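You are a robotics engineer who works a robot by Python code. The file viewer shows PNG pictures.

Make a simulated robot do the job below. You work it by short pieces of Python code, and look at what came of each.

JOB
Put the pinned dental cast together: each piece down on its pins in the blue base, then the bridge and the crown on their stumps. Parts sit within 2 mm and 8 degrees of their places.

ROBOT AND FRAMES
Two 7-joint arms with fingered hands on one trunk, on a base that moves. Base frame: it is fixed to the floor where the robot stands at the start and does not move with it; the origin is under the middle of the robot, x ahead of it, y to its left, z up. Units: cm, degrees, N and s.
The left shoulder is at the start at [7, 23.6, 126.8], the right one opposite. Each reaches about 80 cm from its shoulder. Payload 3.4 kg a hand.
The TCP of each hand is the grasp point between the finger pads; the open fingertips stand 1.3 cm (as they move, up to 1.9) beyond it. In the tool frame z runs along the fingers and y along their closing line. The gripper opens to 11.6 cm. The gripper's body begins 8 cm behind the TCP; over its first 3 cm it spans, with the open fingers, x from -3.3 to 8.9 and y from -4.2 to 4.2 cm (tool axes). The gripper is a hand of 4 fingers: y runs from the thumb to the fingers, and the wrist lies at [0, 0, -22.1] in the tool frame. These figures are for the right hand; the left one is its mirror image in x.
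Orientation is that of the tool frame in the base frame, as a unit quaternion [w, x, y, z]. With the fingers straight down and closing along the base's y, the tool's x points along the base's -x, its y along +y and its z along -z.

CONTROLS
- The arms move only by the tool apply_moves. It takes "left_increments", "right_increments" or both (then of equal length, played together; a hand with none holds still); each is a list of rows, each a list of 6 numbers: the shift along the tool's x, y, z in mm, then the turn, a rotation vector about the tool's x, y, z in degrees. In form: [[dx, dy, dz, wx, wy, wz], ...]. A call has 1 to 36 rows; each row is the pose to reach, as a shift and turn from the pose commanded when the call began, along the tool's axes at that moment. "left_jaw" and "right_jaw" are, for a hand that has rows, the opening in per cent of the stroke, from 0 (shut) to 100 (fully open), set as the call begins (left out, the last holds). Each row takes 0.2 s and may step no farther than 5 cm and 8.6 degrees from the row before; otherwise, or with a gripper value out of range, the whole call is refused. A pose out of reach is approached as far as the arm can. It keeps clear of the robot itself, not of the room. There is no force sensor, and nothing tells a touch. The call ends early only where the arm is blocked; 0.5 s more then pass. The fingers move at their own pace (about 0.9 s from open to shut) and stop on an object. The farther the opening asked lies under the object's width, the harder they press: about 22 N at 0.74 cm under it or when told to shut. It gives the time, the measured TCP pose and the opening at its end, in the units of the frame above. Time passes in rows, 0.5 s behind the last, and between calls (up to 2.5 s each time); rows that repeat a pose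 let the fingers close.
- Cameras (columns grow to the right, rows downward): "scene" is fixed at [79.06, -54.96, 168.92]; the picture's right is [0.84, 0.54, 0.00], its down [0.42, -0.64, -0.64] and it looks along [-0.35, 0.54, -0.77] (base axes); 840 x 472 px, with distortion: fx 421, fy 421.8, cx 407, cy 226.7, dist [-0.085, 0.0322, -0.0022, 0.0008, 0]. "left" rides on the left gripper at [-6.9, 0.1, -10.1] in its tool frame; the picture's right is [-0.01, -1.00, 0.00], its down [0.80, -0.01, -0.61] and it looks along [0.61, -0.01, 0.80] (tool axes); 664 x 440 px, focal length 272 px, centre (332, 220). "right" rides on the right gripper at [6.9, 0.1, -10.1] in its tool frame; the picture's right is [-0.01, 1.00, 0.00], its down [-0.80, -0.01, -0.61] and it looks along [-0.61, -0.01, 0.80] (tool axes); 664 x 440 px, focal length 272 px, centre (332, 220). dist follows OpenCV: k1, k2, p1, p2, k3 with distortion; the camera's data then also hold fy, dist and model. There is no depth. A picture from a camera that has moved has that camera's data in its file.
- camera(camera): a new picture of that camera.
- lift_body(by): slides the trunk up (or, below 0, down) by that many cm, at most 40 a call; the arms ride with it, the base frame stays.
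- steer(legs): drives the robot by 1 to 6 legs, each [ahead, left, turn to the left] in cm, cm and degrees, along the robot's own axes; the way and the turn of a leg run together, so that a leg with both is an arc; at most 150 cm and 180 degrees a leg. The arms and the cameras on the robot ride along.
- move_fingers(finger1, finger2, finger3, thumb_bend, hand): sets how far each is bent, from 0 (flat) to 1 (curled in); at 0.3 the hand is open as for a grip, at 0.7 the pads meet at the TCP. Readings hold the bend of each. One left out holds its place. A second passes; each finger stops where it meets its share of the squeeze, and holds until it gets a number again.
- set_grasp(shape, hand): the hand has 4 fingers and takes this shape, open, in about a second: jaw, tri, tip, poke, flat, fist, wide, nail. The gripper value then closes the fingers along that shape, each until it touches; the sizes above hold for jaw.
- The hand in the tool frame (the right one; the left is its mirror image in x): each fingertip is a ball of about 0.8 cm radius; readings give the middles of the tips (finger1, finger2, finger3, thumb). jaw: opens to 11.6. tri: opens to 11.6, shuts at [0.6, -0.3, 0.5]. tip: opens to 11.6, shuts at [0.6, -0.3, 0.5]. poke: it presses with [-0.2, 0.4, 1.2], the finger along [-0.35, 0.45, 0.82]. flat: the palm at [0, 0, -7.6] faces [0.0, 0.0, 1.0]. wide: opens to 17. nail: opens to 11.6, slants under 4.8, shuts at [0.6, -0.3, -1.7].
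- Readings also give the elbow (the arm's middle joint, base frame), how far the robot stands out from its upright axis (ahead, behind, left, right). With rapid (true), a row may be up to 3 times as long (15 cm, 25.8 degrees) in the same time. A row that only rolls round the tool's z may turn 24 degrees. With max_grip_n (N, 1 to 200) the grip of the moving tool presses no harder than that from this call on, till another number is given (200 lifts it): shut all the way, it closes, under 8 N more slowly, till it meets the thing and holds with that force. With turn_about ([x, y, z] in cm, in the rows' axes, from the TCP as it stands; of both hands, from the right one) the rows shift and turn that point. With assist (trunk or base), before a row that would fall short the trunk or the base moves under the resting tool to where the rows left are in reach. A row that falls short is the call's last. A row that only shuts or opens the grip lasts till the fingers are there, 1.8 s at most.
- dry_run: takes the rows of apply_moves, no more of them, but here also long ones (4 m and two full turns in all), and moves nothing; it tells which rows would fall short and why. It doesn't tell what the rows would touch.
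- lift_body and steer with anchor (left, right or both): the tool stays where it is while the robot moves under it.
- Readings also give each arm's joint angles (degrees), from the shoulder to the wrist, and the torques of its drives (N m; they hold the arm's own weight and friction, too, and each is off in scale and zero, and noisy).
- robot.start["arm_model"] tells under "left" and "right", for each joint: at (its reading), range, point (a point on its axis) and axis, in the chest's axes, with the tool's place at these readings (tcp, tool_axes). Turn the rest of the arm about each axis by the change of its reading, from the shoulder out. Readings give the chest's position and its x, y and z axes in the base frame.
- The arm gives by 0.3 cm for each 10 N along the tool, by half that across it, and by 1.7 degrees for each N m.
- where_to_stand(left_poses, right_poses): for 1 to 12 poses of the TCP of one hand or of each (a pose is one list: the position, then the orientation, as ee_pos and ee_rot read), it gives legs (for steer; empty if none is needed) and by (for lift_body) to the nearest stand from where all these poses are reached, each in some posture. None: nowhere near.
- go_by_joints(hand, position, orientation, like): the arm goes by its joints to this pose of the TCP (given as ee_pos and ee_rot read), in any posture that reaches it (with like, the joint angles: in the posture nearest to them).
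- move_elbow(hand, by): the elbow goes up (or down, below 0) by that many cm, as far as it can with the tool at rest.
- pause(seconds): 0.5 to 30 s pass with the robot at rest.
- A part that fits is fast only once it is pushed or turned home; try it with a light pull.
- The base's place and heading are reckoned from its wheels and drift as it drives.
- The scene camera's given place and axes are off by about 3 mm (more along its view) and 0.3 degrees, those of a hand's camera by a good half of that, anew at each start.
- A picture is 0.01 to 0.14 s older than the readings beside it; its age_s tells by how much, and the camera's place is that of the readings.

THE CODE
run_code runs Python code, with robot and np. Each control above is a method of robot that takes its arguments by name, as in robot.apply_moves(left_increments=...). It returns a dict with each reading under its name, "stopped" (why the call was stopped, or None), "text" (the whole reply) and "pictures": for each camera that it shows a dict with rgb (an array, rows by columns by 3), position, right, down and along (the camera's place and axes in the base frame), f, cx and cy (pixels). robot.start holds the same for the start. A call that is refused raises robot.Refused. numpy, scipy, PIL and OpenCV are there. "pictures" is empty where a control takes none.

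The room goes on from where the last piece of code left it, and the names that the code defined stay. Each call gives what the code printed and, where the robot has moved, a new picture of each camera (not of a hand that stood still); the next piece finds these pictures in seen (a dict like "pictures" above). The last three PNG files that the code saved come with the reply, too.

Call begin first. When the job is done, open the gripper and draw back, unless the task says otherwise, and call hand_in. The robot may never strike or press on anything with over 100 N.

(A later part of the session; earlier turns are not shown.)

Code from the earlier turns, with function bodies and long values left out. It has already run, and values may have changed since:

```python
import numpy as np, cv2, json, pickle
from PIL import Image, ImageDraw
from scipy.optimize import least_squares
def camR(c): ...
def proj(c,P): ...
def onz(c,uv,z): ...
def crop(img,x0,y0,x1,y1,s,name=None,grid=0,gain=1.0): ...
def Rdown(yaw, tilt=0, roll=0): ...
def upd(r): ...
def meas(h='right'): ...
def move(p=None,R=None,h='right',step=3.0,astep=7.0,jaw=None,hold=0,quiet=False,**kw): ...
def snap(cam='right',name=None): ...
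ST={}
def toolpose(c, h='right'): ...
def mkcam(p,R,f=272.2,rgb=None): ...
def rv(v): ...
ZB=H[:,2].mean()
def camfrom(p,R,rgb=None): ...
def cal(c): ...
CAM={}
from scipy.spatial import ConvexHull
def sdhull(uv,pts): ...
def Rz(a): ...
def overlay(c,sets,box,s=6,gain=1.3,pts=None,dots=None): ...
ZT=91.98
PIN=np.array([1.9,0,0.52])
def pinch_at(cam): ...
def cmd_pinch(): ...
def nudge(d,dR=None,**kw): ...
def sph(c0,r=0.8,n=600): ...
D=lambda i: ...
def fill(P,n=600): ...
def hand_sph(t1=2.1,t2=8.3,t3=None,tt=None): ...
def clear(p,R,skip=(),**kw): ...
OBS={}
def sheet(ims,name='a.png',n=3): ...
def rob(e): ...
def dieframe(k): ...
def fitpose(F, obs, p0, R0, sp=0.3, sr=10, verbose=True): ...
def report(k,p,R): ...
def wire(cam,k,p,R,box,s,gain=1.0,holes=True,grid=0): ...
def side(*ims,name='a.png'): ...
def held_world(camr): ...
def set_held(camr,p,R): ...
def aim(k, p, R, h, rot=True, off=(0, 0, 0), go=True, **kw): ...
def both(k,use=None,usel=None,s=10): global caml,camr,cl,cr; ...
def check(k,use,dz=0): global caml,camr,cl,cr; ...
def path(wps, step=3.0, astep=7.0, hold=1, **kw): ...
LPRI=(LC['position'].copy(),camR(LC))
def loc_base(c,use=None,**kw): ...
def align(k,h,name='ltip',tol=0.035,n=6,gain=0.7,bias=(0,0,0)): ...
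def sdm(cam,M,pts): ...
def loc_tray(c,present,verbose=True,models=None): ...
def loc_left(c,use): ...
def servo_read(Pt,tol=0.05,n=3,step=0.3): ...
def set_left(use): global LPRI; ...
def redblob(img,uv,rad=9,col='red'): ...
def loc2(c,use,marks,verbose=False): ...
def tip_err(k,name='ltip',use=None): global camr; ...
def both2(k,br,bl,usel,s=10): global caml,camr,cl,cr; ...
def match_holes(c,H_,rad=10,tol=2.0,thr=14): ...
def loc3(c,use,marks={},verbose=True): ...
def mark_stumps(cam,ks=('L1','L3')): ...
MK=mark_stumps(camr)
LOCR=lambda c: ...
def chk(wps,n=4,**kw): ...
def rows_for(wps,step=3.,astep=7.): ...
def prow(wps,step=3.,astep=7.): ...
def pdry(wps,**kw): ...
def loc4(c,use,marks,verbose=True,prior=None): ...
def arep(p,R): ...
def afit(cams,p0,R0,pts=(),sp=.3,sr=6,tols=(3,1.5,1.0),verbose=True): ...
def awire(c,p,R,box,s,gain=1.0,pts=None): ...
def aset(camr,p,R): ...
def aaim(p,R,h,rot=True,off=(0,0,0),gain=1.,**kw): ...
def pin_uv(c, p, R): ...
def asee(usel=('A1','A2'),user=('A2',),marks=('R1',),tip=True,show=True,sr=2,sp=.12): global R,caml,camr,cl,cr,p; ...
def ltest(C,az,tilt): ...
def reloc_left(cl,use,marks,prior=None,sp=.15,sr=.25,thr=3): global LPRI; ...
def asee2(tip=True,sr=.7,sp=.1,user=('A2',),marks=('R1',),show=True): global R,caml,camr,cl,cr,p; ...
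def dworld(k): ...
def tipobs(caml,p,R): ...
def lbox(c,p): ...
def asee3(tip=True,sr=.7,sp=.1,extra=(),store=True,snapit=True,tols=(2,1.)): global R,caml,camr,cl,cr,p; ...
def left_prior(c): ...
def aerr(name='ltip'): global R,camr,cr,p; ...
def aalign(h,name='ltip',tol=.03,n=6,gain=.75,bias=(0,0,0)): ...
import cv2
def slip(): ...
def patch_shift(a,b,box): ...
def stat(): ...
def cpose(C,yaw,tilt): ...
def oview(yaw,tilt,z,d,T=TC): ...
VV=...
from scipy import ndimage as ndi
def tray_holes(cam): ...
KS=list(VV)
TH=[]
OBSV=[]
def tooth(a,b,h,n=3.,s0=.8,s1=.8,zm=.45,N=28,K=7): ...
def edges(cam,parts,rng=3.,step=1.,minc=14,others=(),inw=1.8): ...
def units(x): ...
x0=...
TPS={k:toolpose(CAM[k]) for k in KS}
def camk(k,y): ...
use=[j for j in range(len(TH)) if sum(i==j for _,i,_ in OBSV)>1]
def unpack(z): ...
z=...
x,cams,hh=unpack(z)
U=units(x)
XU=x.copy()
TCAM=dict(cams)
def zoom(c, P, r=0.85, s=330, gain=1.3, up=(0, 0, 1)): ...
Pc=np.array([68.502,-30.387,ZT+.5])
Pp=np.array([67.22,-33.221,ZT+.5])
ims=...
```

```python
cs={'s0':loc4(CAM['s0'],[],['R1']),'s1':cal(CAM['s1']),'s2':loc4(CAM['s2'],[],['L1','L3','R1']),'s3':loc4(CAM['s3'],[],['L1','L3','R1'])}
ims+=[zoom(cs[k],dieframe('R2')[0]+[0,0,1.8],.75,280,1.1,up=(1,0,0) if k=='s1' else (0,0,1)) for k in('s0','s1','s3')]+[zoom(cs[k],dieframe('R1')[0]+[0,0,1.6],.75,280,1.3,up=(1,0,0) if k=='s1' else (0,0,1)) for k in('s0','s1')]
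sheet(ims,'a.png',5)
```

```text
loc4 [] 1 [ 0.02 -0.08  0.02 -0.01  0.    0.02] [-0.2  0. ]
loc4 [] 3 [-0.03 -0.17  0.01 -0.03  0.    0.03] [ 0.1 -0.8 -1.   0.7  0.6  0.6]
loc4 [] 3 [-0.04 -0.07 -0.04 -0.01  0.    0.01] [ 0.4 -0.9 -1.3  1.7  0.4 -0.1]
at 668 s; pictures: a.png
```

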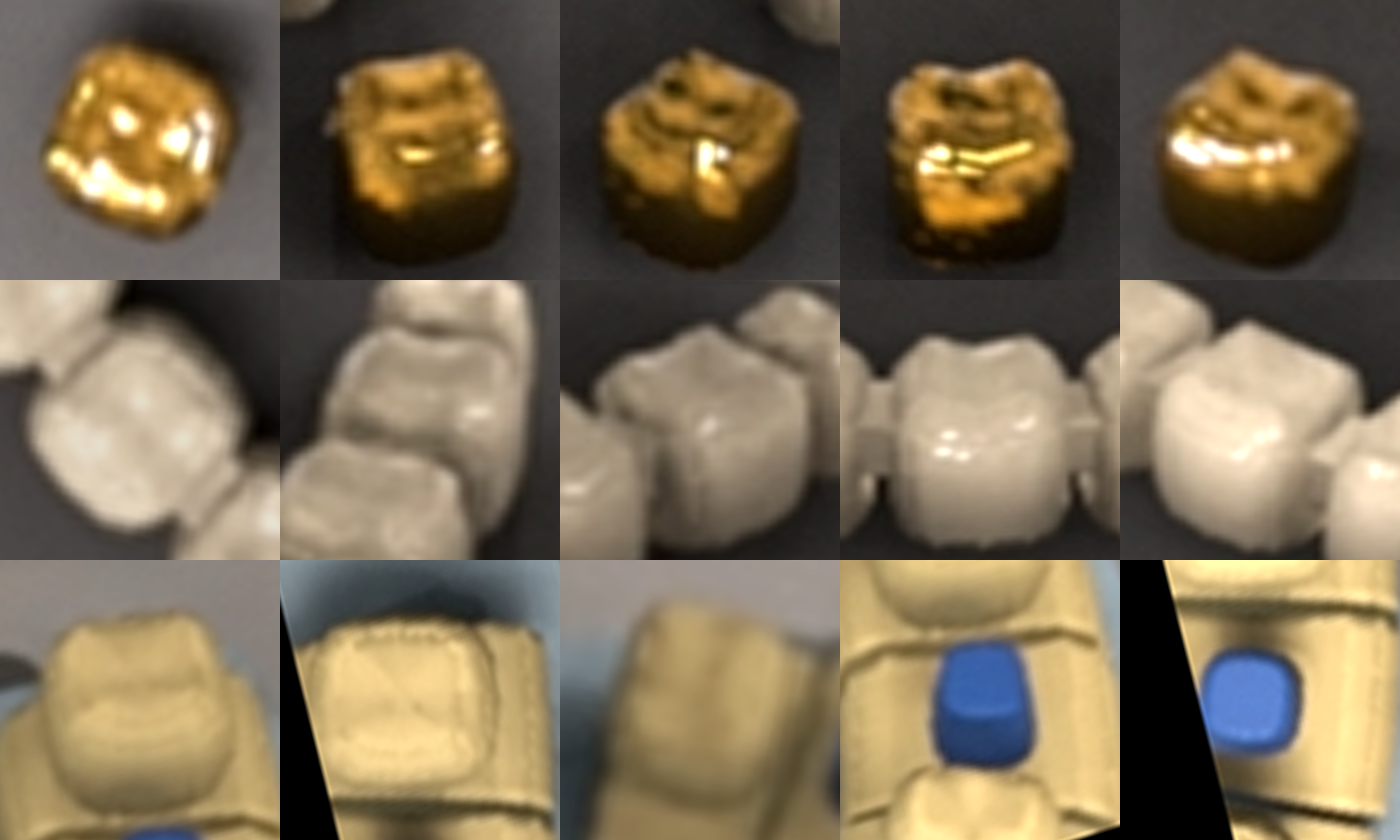

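```python
path([(np.array([68.5,-30,100.]),Rdown(-20,-25)),(np.array([67.5,-26,100.]),Rdown(-60,0))],hold=1)
move(jaw=60,hold=3,max_grip_n=200,quiet=True)
r=robot.set_grasp(shape='nail',hand='right'); upd(r)
ims=[]
for j in(40,25,18,12,8,4,0):
    move(jaw=j,hold=4,quiet=True,max_grip_n=200 if j>0 else 8); c=snap('right'); print(j,ST['right_grip_width'],c['right_tips'].round(2).tolist(),ST['right_bend'])
    if j in(25,12,4,0): ims.append(np.array(crop(c['rgb'],232,110,432,310,3,gain=1.5,grid=20)))
sheet(ims,'a.png',2)
```

```text
t 670.8 err [-0.07  0.03 -0.02] w 2.51 [77.2, 75.2, -84.0, 95.5, 85.9, -84.0, 3.8]
40 4.6 [[1.94, 2.79, -1.39], [-1.91, 2.89, -1.37], [-1.98, -2.83, -1.39], [1.87, -2.8, -1.44]] [0.59, 0.59, 0.59, 0.48]
25 2.91 [[1.93, 2.11, -1.65], [-1.95, 2.19, -1.67], [-1.92, -2.2, -1.7], [1.79, -2.31, -1.78]] [0.64, 0.64, 0.64, 0.48]
18 2.12 [[1.94, 1.87, -1.81], [-1.83, 1.89, -1.72], [-1.97, -1.73, -1.86], [1.81, -1.77, -1.86]] [0.68, 0.68, 0.68, 0.48]
12 1.39 [[1.92, 1.49, -1.84], [-1.84, 1.42, -1.78], [-1.96, -1.54, -1.8], [1.81, -1.49, -1.82]] [0.71, 0.71, 0.71, 0.48]
8 0.95 [[1.94, 1.18, -1.85], [-1.94, 1.26, -1.85], [-1.87, -1.17, -1.75], [1.78, -1.3, -1.79]] [0.73, 0.73, 0.73, 0.48]
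4 0.49 [[1.88, 1.05, -1.79], [-1.93, 0.97, -1.68], [-1.83, -1.17, -1.88], [1.81, -1.03, -1.68]] [0.74, 0.74, 0.74, 0.5]
0 0.0 [[1.98, 0.58, -1.76], [-1.91, 0.57, -1.72], [-1.9, -0.56, -1.76], [1.8, -0.47, -1.69]] [0.76, 0.77, 0.77, 0.56]
at 685 s; pictures: scene, right, a.png
```

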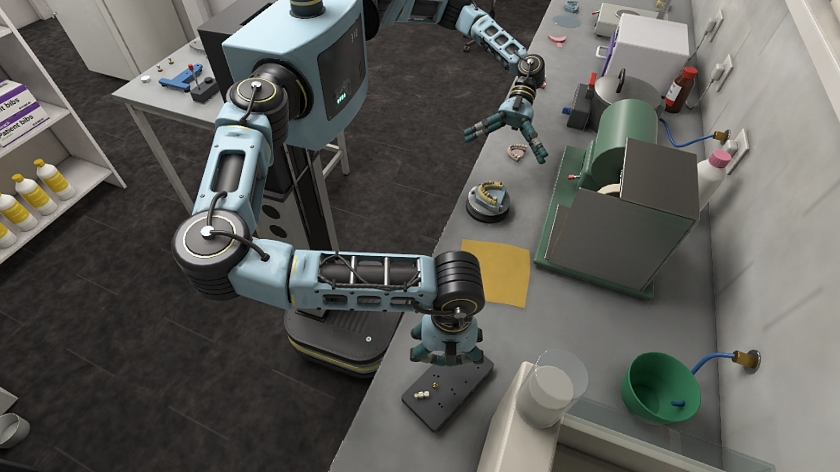

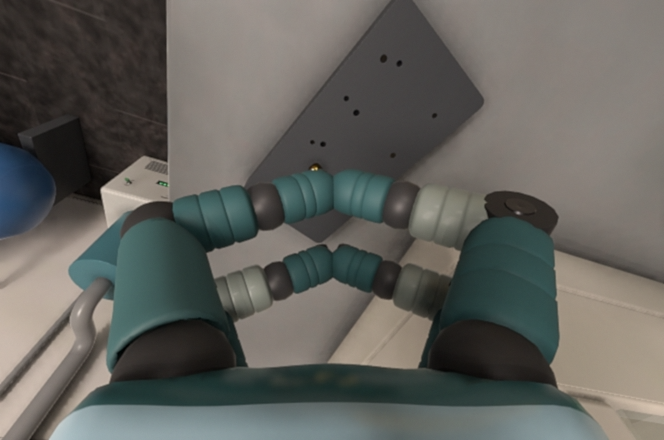

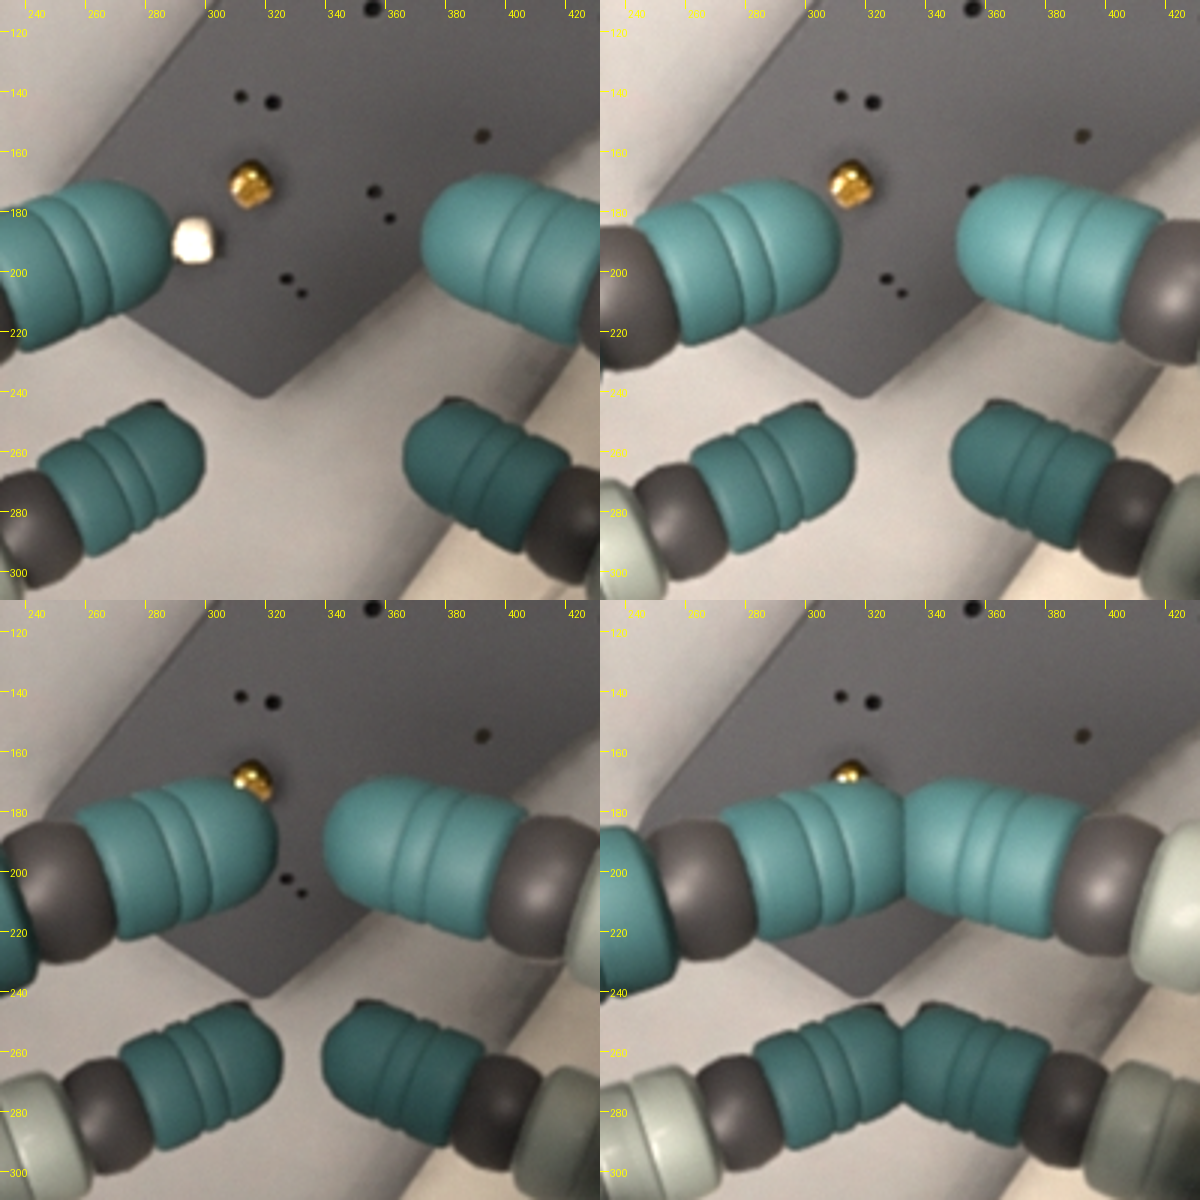

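```python
c=snap('right'); cc=camfrom(np.zeros(3),np.eye(3),c['rgb'])
def onx(c,uv,x):
    d=camR(c)@np.array([(uv[0]-c['cx'])/c['f'],(uv[1]-c['cy'])/c['f'],1]); return c['position']+d*(x-c['position'][0])/d[0]
for uv in((263,205),(402,204),(150,228),(518,222)): print(onx(cc,uv,1.9).round(2))
for uv in((277,279),(388,279),(323,246),(343,245)): print(onx(cc,uv,-1.9).round(2))
hand_sph_jaw=hand_sph; PIN_JAW=PIN.copy()
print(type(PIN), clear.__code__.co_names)
```

```text
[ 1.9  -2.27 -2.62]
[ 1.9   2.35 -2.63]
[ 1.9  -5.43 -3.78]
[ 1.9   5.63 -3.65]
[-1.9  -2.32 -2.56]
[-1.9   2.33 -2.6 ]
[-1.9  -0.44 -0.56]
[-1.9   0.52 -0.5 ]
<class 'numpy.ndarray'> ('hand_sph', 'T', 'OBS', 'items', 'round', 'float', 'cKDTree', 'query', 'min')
at 685 s; pictures: none, as the robot has not moved
```

```python
BODY=hand_sph_jaw()[-24:]
def fing_nail(x,t,sg):
    a=np.array([x,t,-1.82]); b=np.array([x,t+1.75,-2.65]); c=np.array([x,t+4.85,-3.85]); d=np.array([x,2.5,-9.])
    S=[np.r_[a+(b-a)*u,.8] for u in np.linspace(0,1,7)]+[np.r_[b+(c-b)*u,.8+.2*u] for u in np.linspace(0,1,7)]+[np.r_[c+(d-c)*u,1.15] for u in np.linspace(0,1,7)]+[[x+dx,t-.45,-.9,0] for dx in(-.5,0,.5)]
    S=np.array(S); S[:,1]*=sg; return S
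def hand_sph_nail(t1=1.7,t2=1.7,t3=None,tt=None): return np.vstack([fing_nail(1.9,t1,1),fing_nail(1.9,t1,-1),fing_nail(-1.9,t2,1),fing_nail(-1.9,t2,-1),BODY])
def left_obs(p=None,R=None):
    if p is None: p,R=meas('left')
    S=hand_sph_jaw(t1=9.2,t2=9.2); S[:,0]*=-1
    OBS['left']=np.vstack([sph(s[:3]@R.T+p,s[3],40) for s in S])
hand_sph=hand_sph_nail; PIN=np.array([1.88,0,-1.82])
U=units(XU); ZTT=ZT+XU[28]
OBS['crown']=fill(U[3]); OBS['bridge']=np.vstack([fill(u,300) for u in U[:3]])
b3,b2,b1=[np.r_[XU[6*i:6*i+2],ZTT] for i in range(3)]
S1=np.r_[MK['L1'][:2],ZB+1.3]; S3=np.r_[MK['L3'][:2],ZB+1.3]; BO=(S1+S3)/2
ang=lambda v: np.degrees(np.arctan2(v[1],v[0]))
BROT=ang(b3-b1)-ang(S3-S1); BT=(b1+b3)/2; print(BROT,np.linalg.norm(b3-b1),np.linalg.norm(S3-S1))
BR=[(u-BT)@Rz(BROT) for u in U[:3]]   # bridge units in its own frame (base axes when placed)
YT=40.; TL=-4; PT=b2+.42*(b3-b2)+[0,0,.93]; YB=YT-BROT; PB=BO+(PT-BT)@Rz(BROT); print(PT,PB,YB)
for t in(1.75,1.3,.9):
    R=Rdown(YT,TL); print(t,'tray',clear(PT-R@PIN,R,t1=t,t2=t if t>1 else .55))
    R=Rdown(YB,TL); print(t,'base',clear(PB-R@PIN,R,t1=t,t2=t if t>1 else .55))
```

```text
17.297317911113897 1.9238053123140517 1.8877099657900192
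[ 67.559 -32.946  92.889] [57.397 19.11  97.398] 22.702682088886103
1.75 tray {'crown': 0.31, 'bridge': 0.52, 'tray': 0.02, 'table': 1.89}
1.75 base {'base': 1.28, 'left': 2.39, 'L3': 0.59, 'L2': 0.56, 'L1': 0.74, 'R2': 0.57, 'R1': 1.24, 'arch': 1.15}
1.3 tray {'crown': 0.23, 'bridge': 0.09, 'tray': 0.04, 'table': 1.89}
1.3 base {'base': 1.28, 'left': 2.39, 'L3': 0.24, 'L2': 0.18, 'L1': 0.47, 'R2': 0.7, 'R1': 1.35, 'arch': 0.98}
0.9 tray {'crown': 0.36, 'bridge': -0.29, 'tray': 0.03, 'table': 1.89}
0.9 base {'base': 1.28, 'left': 2.39, 'L3': 0.08, 'L2': 0.03, 'L1': 0.47, 'R2': 0.82, 'R1': 1.45, 'arch': 0.82}
at 685 s; pictures: none, as the robot has not moved
```

```python
def occl(cam,c):
    out=[]
    for tp in c['right_tips']:
        S=fing_nail(np.sign(tp[0])*1.9,abs(tp[1]),np.sign(tp[1]))
        for i,j in((0,6),(7,13),(14,18)): out.append(np.vstack([sph(S[k,:3],S[k,3]+.06,40) for k in(i,j)])@cam['tR'].T+cam['tp'])
    return out
def loc_parts(c,parts,extra_occ=(),rngs=(4,2),verbose=True,sp=.07,sr=.1,x0=None,wt=.5,minc=14):
    p0,R0=toolpose(c); mk=lambda x: camfrom(p0+x[:3],rv(x[3:])@R0,c['rgb']); x=np.zeros(6) if x0 is None else x0
    for rng in rngs:
        cam=mk(x); oc=occl(cam,c)+[P@cam['tR'].T+cam['tp'] for P in extra_occ]
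        E=[edges(cam,[P],rng,1.,others=parts[:i]+parts[i+1:]+oc,minc=minc) for i,P in enumerate(parts)]
        f=lambda x: np.concatenate([wt*rob(sdhull(proj(mk(x),P),e)[0]/.35) for P,e in zip(parts,E) if len(e)]+[x[:3]/sp,x[3:]/sr])
        s=least_squares(f,x,x_scale=.1,max_nfev=15); x=s.x
    if verbose: print('loc',[len(e) for e in E],x.round(2),'rms',np.sqrt(np.mean(s.fun**2)).round(2))
    cam=mk(x); cam['E']=np.vstack(E); return cam
def show_parts(cam,parts,P,r=60,s=7,gain=1.2):
    u=proj(cam,P)[0].astype(int); return overlay(cam,parts,(u[0]-r,max(0,u[1]-r),u[0]+r,max(0,u[1]-r)+2*r),s,gain=gain,pts=cam.get('E'))
move(jaw=16,hold=3,quiet=True,max_grip_n=200)
path([(np.array([67.5,-31,98.]),Rdown(-10,-2)),(PT+[0,0,2.5],Rdown(YT,TL))],hold=2)
c=snap('right'); cam=loc_parts(c,U,rngs=(7,4,2)); print(pinch_at(cam)-PT,c['right_tips'])
show_parts(cam,U,b3).save('a.png')
```

```text
t 690.3 err [-0.07 -0.04 -0.05] w 1.81 [66.5, 77.2, -83.7, 88.9, 86.1, -69.3, -104.6]
loc [46, 38, 31, 28] [-0.01 -0.03  0.08  0.02  0.    0.04] rms 0.69
[-0.031 -0.065  2.48 ] [[ 1.95  1.72 -1.72]
 [-1.98  1.66 -1.6 ]
 [-1.96 -1.65 -1.78]
 [ 1.83 -1.71 -1.68]]
at 690 s; pictures: scene, right, a.png
```

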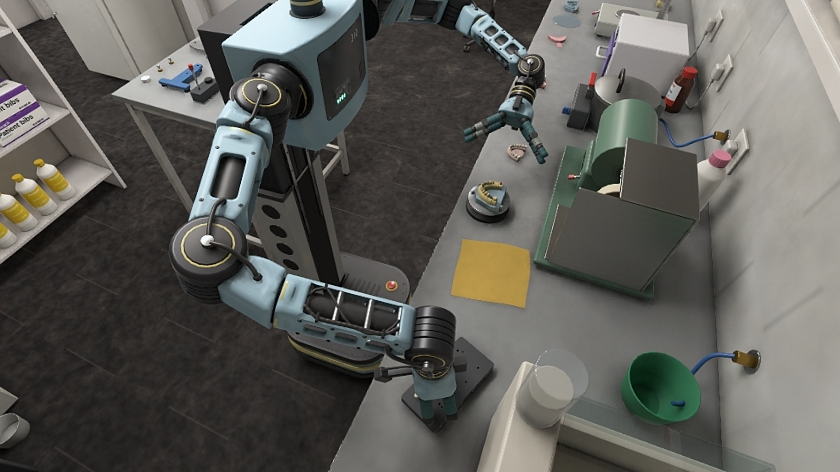

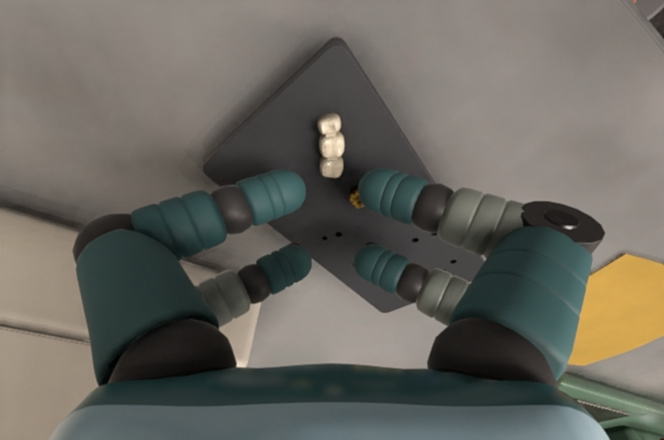

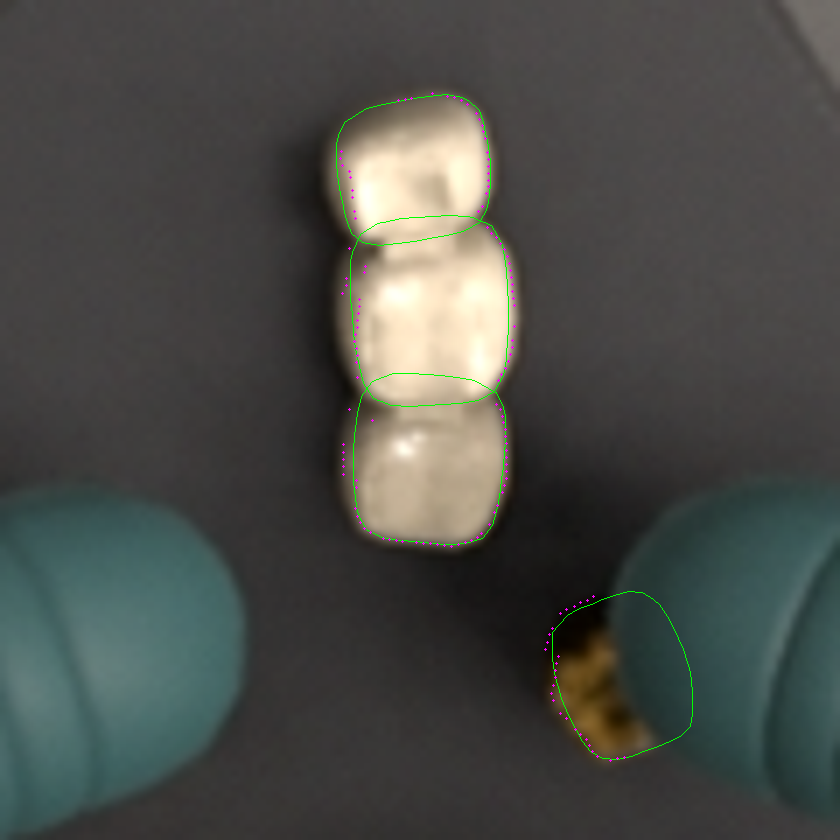

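```python
def edges(cam,parts,rng=3.,step=1.,minc=14,others=(),inw=1.8,rel=.33):
    img=cam['rgb'].astype(float); uvs=[proj(cam,P) for P in parts]; eqs=[ConvexHull(u).equations for u in uvs+[proj(cam,P) for P in others]]; out=[]
    for i,uv in enumerate(uvs):
        hv=uv[ConvexHull(uv).vertices]; hv=np.vstack([hv,hv[:1]]); L=np.r_[0,np.cumsum(np.linalg.norm(np.diff(hv,axis=0),axis=1))]; s=np.arange(0,L[-1],step)
        f=lambda s: np.c_[np.interp(s%L[-1],L,hv[:,0]),np.interp(s%L[-1],L,hv[:,1])]
        q=f(s); tn=f(s+1.5)-f(s-1.5); n=np.c_[tn[:,1],-tn[:,0]]; n/=np.linalg.norm(n,axis=1)[:,None]
        if ((q-q.mean(0))*n).sum()<0: n=-n
        ok=(q[:,0]>6)&(q[:,1]>5)&(q[:,0]<657)&(q[:,1]<433)
        for j,eq in enumerate(eqs):
            if j!=i:
                for dd in(0,2.5): ok&=((q+dd*n)@eq[:,:2].T+eq[:,2]).max(1)>1.0
        ts=np.arange(-rng-inw,rng+inw+.01,.25); tg=ts[2:-2]
        for a,m in zip(q[ok],n[ok]):
            pr=np.stack([np.mean([ndi.map_coordinates(img[...,c],[a[1]+ts*m[1]+o*m[0],a[0]+ts*m[0]-o*m[1]],order=1,mode='nearest') for o in(-.7,0,.7)],0) for c in range(3)],1)
            pr=20*np.sqrt(pr+4)
            g=np.linalg.norm(pr[4:]-pr[:-4],axis=1); inr=np.abs(tg)<=rng; gm=g[inr].max()
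            if gm*2<minc: continue
            k=np.where(inr)[0][g[inr].argmax()]
            # outer flank of the edge: half height of the peak, less half the blur
            j=k
            while j<len(g)-1 and g[j]>.5*gm: j+=1
            if j>=len(g)-1 or g[k]<g[k-1] or g[k]<g[k+1]: continue
            t=np.interp(.5*gm,[g[j],g[j-1]],[tg[j],tg[j-1]])-BLUR
            out.append(np.r_[a+t*m,m])
    return np.array(out).reshape(-1,4)
BLUR=1.15
CAM['h']=c; KS=['top','m125','m85','m42','p0','h']; TPS['h']=toolpose(c)
z=np.r_[z[:29+30],np.zeros(6),z[59:]]
for rng in(3,2):
    x,cams,hh=unpack(z); U=units(x)
    E={k:[edges(cams[k],[U[i]],rng,1.5,others=U[:i]+U[i+1:]+(occl(cams[k],c) if k=='h' else [])) for i in range(4)] for k in KS}
    def f(z):
        x,cams,hh=unpack(z); U=units(x); r=[]
        for k in KS:
            for i in range(4):
                if len(E[k][i]): r.append(.5*rob(sdhull(proj(cams[k],U[i]),E[k][i])[0]/.35))
        for k,j,uv in OBSV:
            if j in use: r.append(rob((proj(cams[k],np.r_[hh[use.index(j)],ZT+x[28]])[0]-uv)/.15))
        y=z[29:29+6*len(KS)].reshape(-1,6); return np.concatenate(r+[(y[:,:3]/.07).ravel(),(y[:,3:]/.1).ravel(),[x[28]/.05]])
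    s=least_squares(f,z,x_scale='jac',max_nfev=12); z=s.x; print(s.cost,len(s.fun))
x,cams,hh=unpack(z); U=units(x); print(x[:24].reshape(4,6).round(3),x[24:].round(3)); print(z[29:29+6*len(KS)].reshape(-1,6).round(2))
ims=[]
for k in KS:
    c_=cams[k]; u=proj(c_,np.array([[68.6,-30.5,ZT+.4],[66.6,-34,ZT+.4]])).mean(0).astype(int); ims.append(np.array(overlay(c_,U,(u[0]-75,max(0,u[1]-70),u[0]+85,max(0,u[1]-70)+140),3,gain=1.2)))
sheet(ims,'a.png',3)
```

```text
193.82705960163824 1171
144.72160835207453 1143
[[ 68.026 -32.567 -55.821   0.52    0.478   0.72 ]
 [ 67.226 -33.222 -47.837   0.525   0.506   0.739]
 [ 66.608 -33.851 -39.718   0.465   0.318   0.742]
 [ 68.499 -30.381 -26.921   0.461   0.49    0.732]] [ 3.375  0.852  0.894  0.345 -0.022]
[[ 0.03 -0.    0.03  0.01 -0.01  0.05]
 [-0.04  0.04  0.06 -0.01 -0.06  0.05]
 [-0.03 -0.09  0.01  0.06 -0.06 -0.03]
 [-0.    0.06 -0.06  0.03 -0.14 -0.08]
 [ 0.04 -0.01 -0.01  0.11 -0.06  0.  ]
 [-0.    0.    0.02  0.02 -0.01  0.  ]]
at 690 s; pictures: a.png
```

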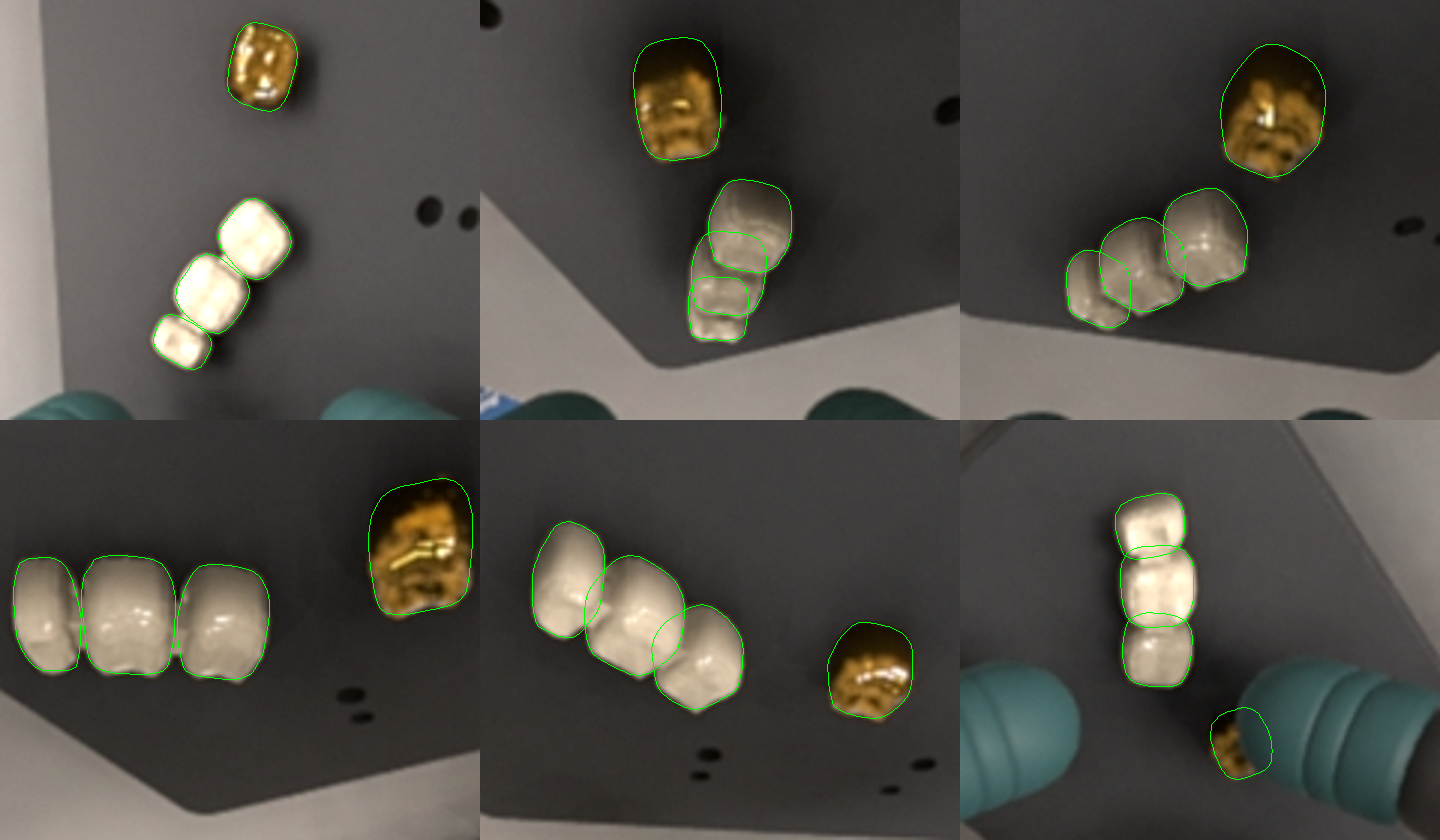

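```python
XU=x.copy(); TCAM=dict(cams); ZTT=ZT+XU[28]
OBS['crown']=fill(U[3]); OBS['bridge']=np.vstack([fill(u,300) for u in U[:3]])
b3,b2,b1=[np.r_[XU[6*i:6*i+2],ZTT] for i in range(3)]
BROT=ang(b3-b1)-ang(S3-S1); BT=(b1+b3)/2; BR=[(u-BT)@Rz(BROT) for u in U[:3]]
PT=b2+.45*(b3-b2)+[0,0,.93]; YB=YT-BROT; PB=BO+(PT-BT)@Rz(BROT)
def terr(parts,verbose=False):
    global c,cam
    c=snap('right'); cam=loc_parts(c,parts,verbose=verbose); return pinch_at(cam)-PT
e=terr(U); print(e)
for h in(1.0,.35):
    nudge(-e+[0,0,h],step=.5,hold=2,quiet=True); e=terr(U,True); print(e.round(3),'read',(pinch_at(cal(c))-PT).round(3),c['right_tips'][[0,3]].tolist())
show_parts(cam,U,b3).save('a.png')
```

```text
[-0.05  -0.046  2.419]
loc [63, 44, 45, 51] [ 0.02  0.04  0.03  0.02 -0.01  0.03] rms 0.42
[-0.055  0.005  1.084] read [-0.073 -0.029  1.053] [[1.95, 1.72, -1.72], [1.83, -1.71, -1.68]]
loc [59, 45, 49, 64] [ 0.11  0.03 -0.06  0.04 -0.01 -0.02] rms 0.61
[0.035 0.054 0.396] read [-0.073  0.022  0.454] [[1.95, 1.72, -1.72], [1.83, -1.71, -1.68]]
at 692 s; pictures: scene, right, a.png
```

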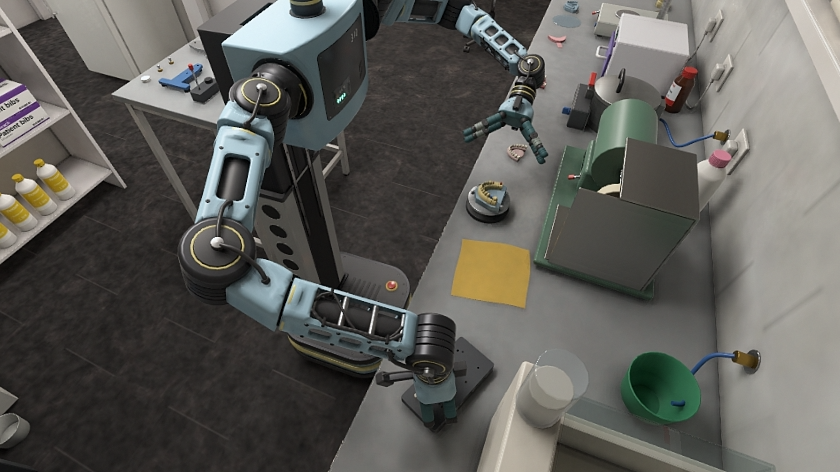

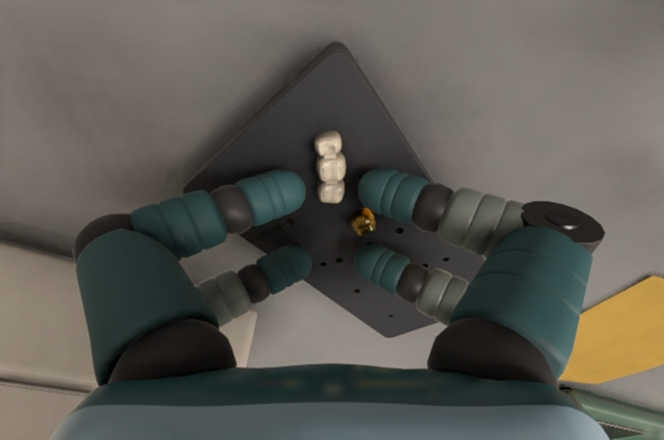

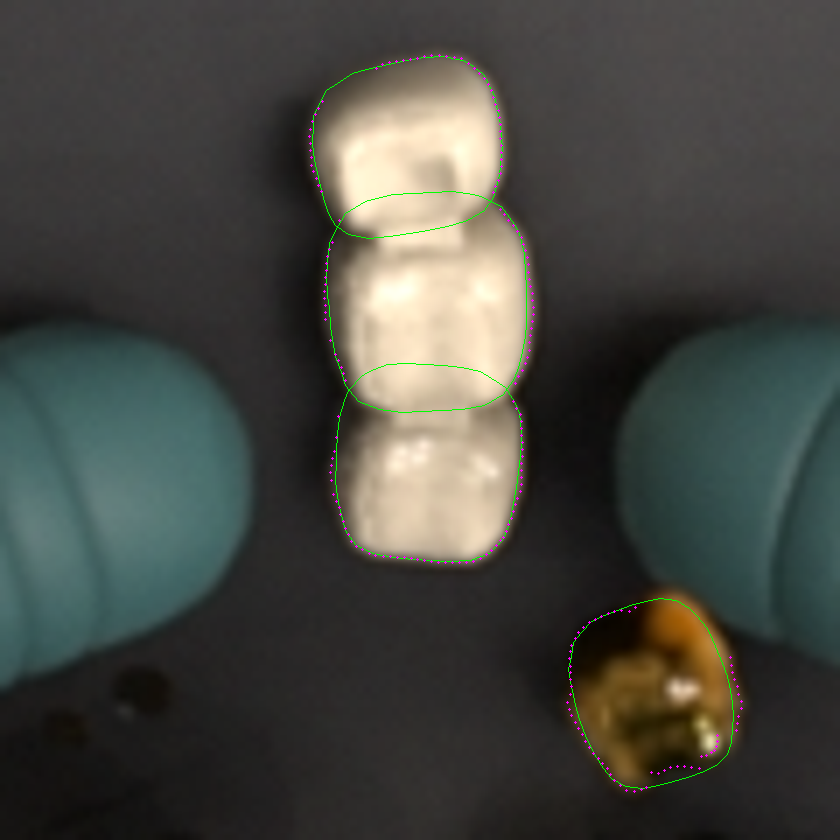

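```python
def tq(): return np.array(ST['right_joint torques'])
t0=c['right_tips'].copy(); print(tq())
for i in range(5):
    nudge([-.3*e[0],-.3*e[1],-.12],step=.12,hold=2,quiet=True); e=terr(U); dt=c['right_tips']-t0
    print(e.round(3),'cmd',(cmd_pinch()-PT).round(2),'read',(pinch_at(cal(c))-PT).round(2),'dtips',dt[:,1:].round(2).tolist(),tq())
    if np.abs(dt[:,2]).max()>.06 or e[2]<-.03: break
show_parts(cam,U,b3,r=75,s=6).save('a.png')
```

```text
[7.55 3.93 5.61 0.59 0.   0.1  0.  ]
[-0.007  0.044  0.289] cmd [0.07 0.01 0.23] read [-0.04  0.01  0.28] dtips [[0.0, 0.0], [0.0, 0.0], [0.0, 0.0], [0.0, 0.0]] [ 8.28  3.2   5.97  0.29 -0.02  0.05  0.  ]
[-0.    -0.036  0.152] cmd [ 0.07 -0.01  0.11] read [-0.01 -0.02  0.23] dtips [[0.0, 0.0], [0.0, 0.0], [0.0, 0.0], [0.0, 0.0]] [ 7.69  3.1   5.66  0.04 -0.02  0.01  0.03]
[-0.024 -0.013  0.097] cmd [ 0.07  0.   -0.01] read [-0.04 -0.03  0.15] dtips [[0.0, -0.13], [0.0, 0.0], [0.0, 0.0], [0.02, -0.13]] [ 6.85  2.64  4.92  0.06  0.04 -0.04  0.04]
at 695 s; pictures: scene, a.png
```

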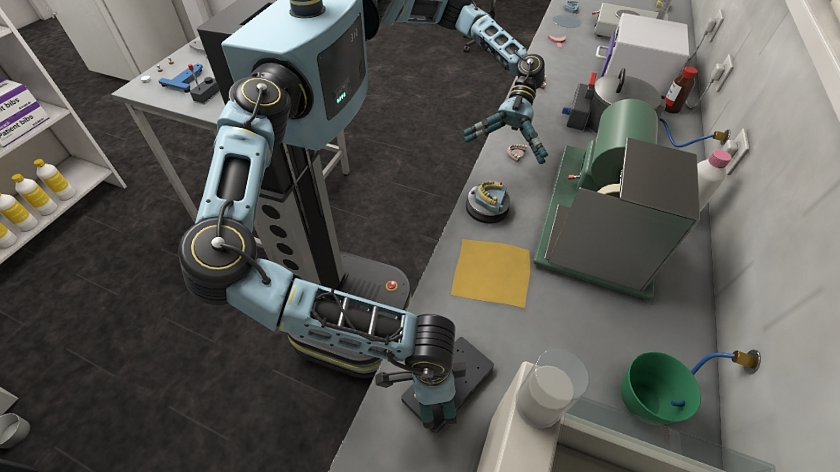

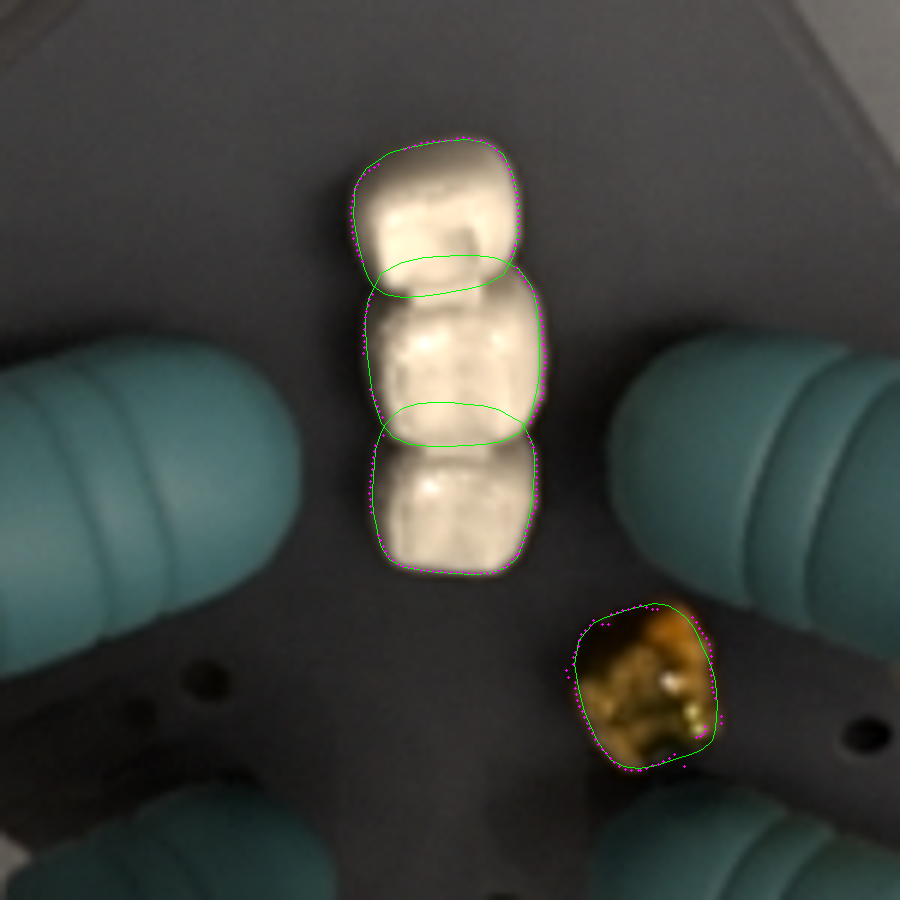

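```python
cam0=cam; BH0=[(P-cam['tp'])@cam['tR'] for P in U[:3]]; pB0=(BT-cam['tp'])@cam['tR']; RB0=cam['tR'].T@Rz(BROT)
move(jaw=0,hold=7,max_grip_n=5)
def hview(parts,box=(292,120,382,240),s=7,gain=1.3):
    global c
    c=snap('right'); cc=camfrom(np.zeros(3),np.eye(3),c['rgb']); print('t',ST['time'],'w',ST['right_grip_width'],c['right_tips'].tolist())
    return overlay(cc,parts,box,s,gain=gain)
CH0=[(U[3]-cam['tp'])@cam['tR']]
hview(BH0+CH0,(282,120,392,260),6).save('a.png')
```

```text
right t 696.7 at [ 69.04 -31.69  91.31] err [-0.15 -0.05  0.12] rot err [-0.13  0.05  0.02] w 0.1
t 696.7 w 0.1 [[1.85, 1.02, -1.78], [-2.02, 0.7, -1.84], [-1.82, -0.6, -1.86], [1.85, -0.96, -1.86]]
at 697 s; pictures: scene, right, a.png
```

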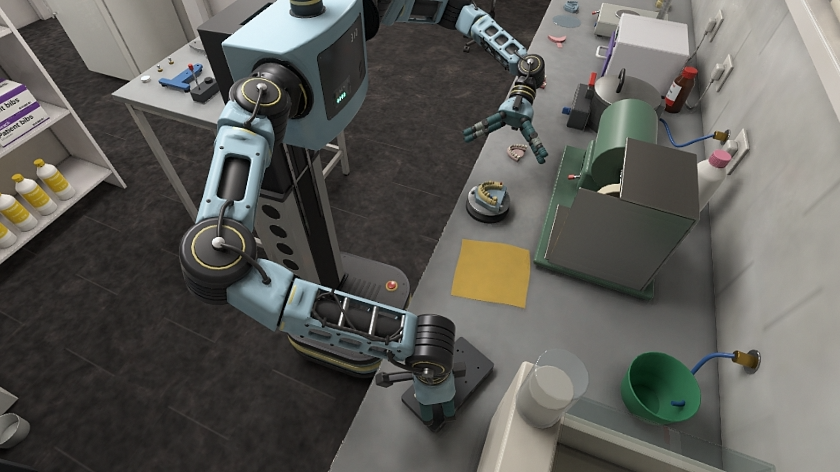

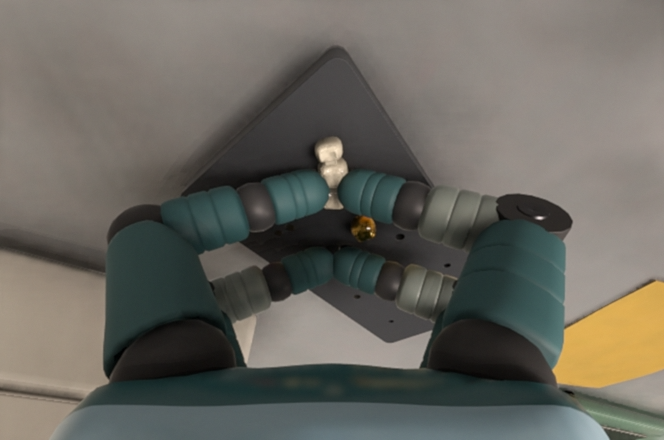

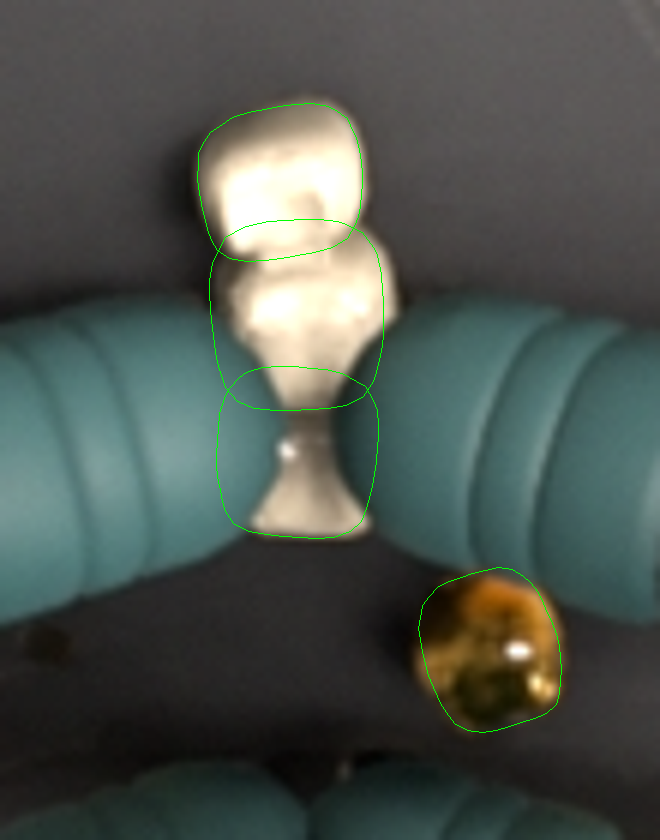

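```python
ims=[]
nudge([0,0,.55],step=.2,hold=1,quiet=True); ims.append(np.array(hview(BH0+CH0,(302,120,372,250),5))); ref=c['rgb'].copy()
for i in range(2):
    upd(robot.pause(seconds=5)); ims.append(np.array(hview(BH0+CH0,(302,120,372,250),5))); print(patch_shift(ref,c['rgb'],(312,130,350,175)))
Image.fromarray(np.hstack(ims)).save('a.png')
```

```text
t 697.7 w 0.09 [[1.87, 1.01, -1.68], [-2.02, 0.7, -1.84], [-1.82, -0.6, -1.86], [1.81, -0.93, -1.71]]
t 702.7 w 0.09 [[1.87, 1.01, -1.68], [-2.02, 0.7, -1.84], [-1.82, -0.6, -1.86], [1.81, -0.93, -1.71]]
[-0.018 -0.018]
t 707.7 w 0.09 [[1.87, 1.01, -1.68], [-2.02, 0.7, -1.84], [-1.82, -0.6, -1.86], [1.81, -0.93, -1.71]]
[-0.015 -0.024]
at 708 s; pictures: scene, right, a.png
```

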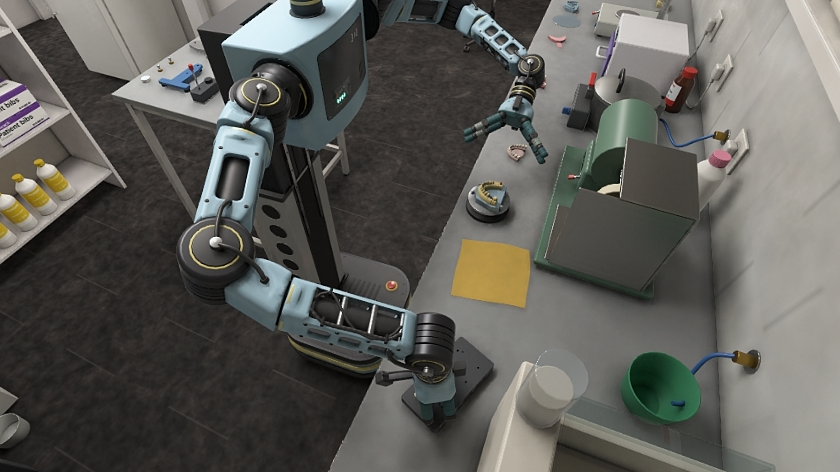

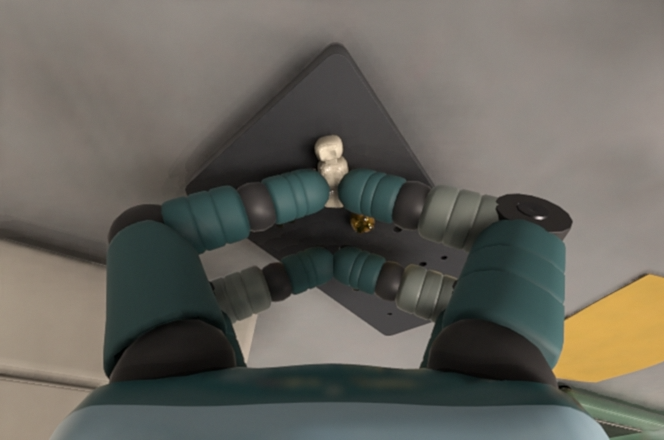

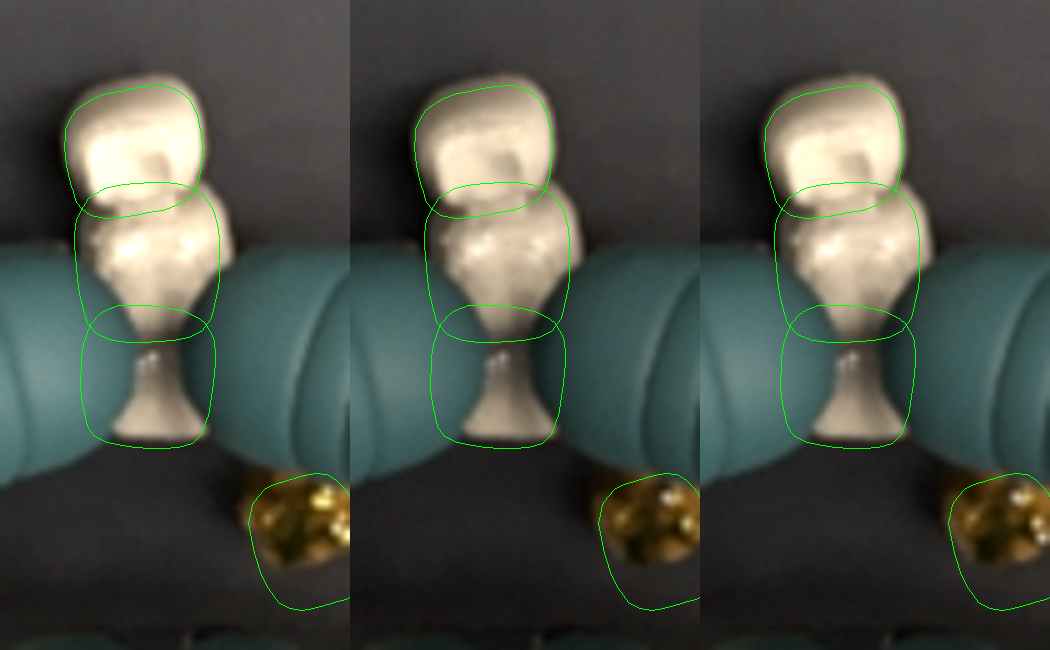

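```python
del OBS['bridge']
P0=cmd_pinch(); wps=[(P0,Rdown(YT,TL)),(P0+[0,0,3],Rdown(YT,TL)),(np.array([65,-15,99.]),Rdown(35,TL)),(np.array([60,2,100.5]),Rdown(28,TL)),(PB+[0,-4,3],Rdown(YB,TL)),(PB+[0,0,2.3],Rdown(YB,TL))]
chk(wps,t1=1.,t2=.6)
```

```text
[ 67.7 -32.9  94.4] {'crown': 1.54, 'tray': 1.49}
[ 67.7 -32.9  95.4] {'crown': 2.37, 'tray': 2.49}
[ 67.7 -32.9  96.4] {}
[ 66.8 -26.9  97.3] {}
[ 65.9 -21.   98.1] {}
[ 65. -15.  99.] {}
[63.3 -9.3 99.5] {}
[ 61.7  -3.7 100. ] {}
[ 60.    2.  100.5] {}
[ 59.1   6.4 100.5] {}
[ 58.3  10.7 100.4] {}
[ 57.4  15.1 100.4] {'R2': 2.34, 'arch': 2.03}
[ 57.4  16.5 100.2] {'R2': 2.45, 'arch': 2.16}
[57.4 17.8 99.9] {'L3': 2.16, 'L1': 2.05, 'arch': 1.7}
[57.4 19.1 99.7] {'left': 2.18, 'L3': 1.86, 'L2': 2.28, 'L1': 1.91, 'arch': 1.75}
at 708 s; pictures: none, as the robot has not moved
```

```python
path(wps[1:],step=2.0,hold=2)
im=hview(BH0,(292,100,372,230),6); cr=c; print(patch_shift(ref,c['rgb'],(312,130,350,175)))
cl=snap('left'); caml=mkcam(*LPRI,272.2,cl['rgb'])
side(im,crop(cl['rgb'],305,20,385,115,9,grid=5,gain=1.2),name='a.png'); Image.fromarray(cl['rgb']).save('b.png')
```

```text
t 715.3 err [-0.04  0.13  0.01] w 0.0 [76.8, 0.5, -87.6, 70.6, 73.1, -86.0, -28.7]
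t 715.3 w 0.0 [[1.88, 0.69, -1.93], [-1.91, 0.55, -1.81], [-1.93, -0.64, -1.8], [1.8, -0.64, -1.81]]
[-4.389 -8.   ]
at 715 s; pictures: scene, right, a.png, b.png
```

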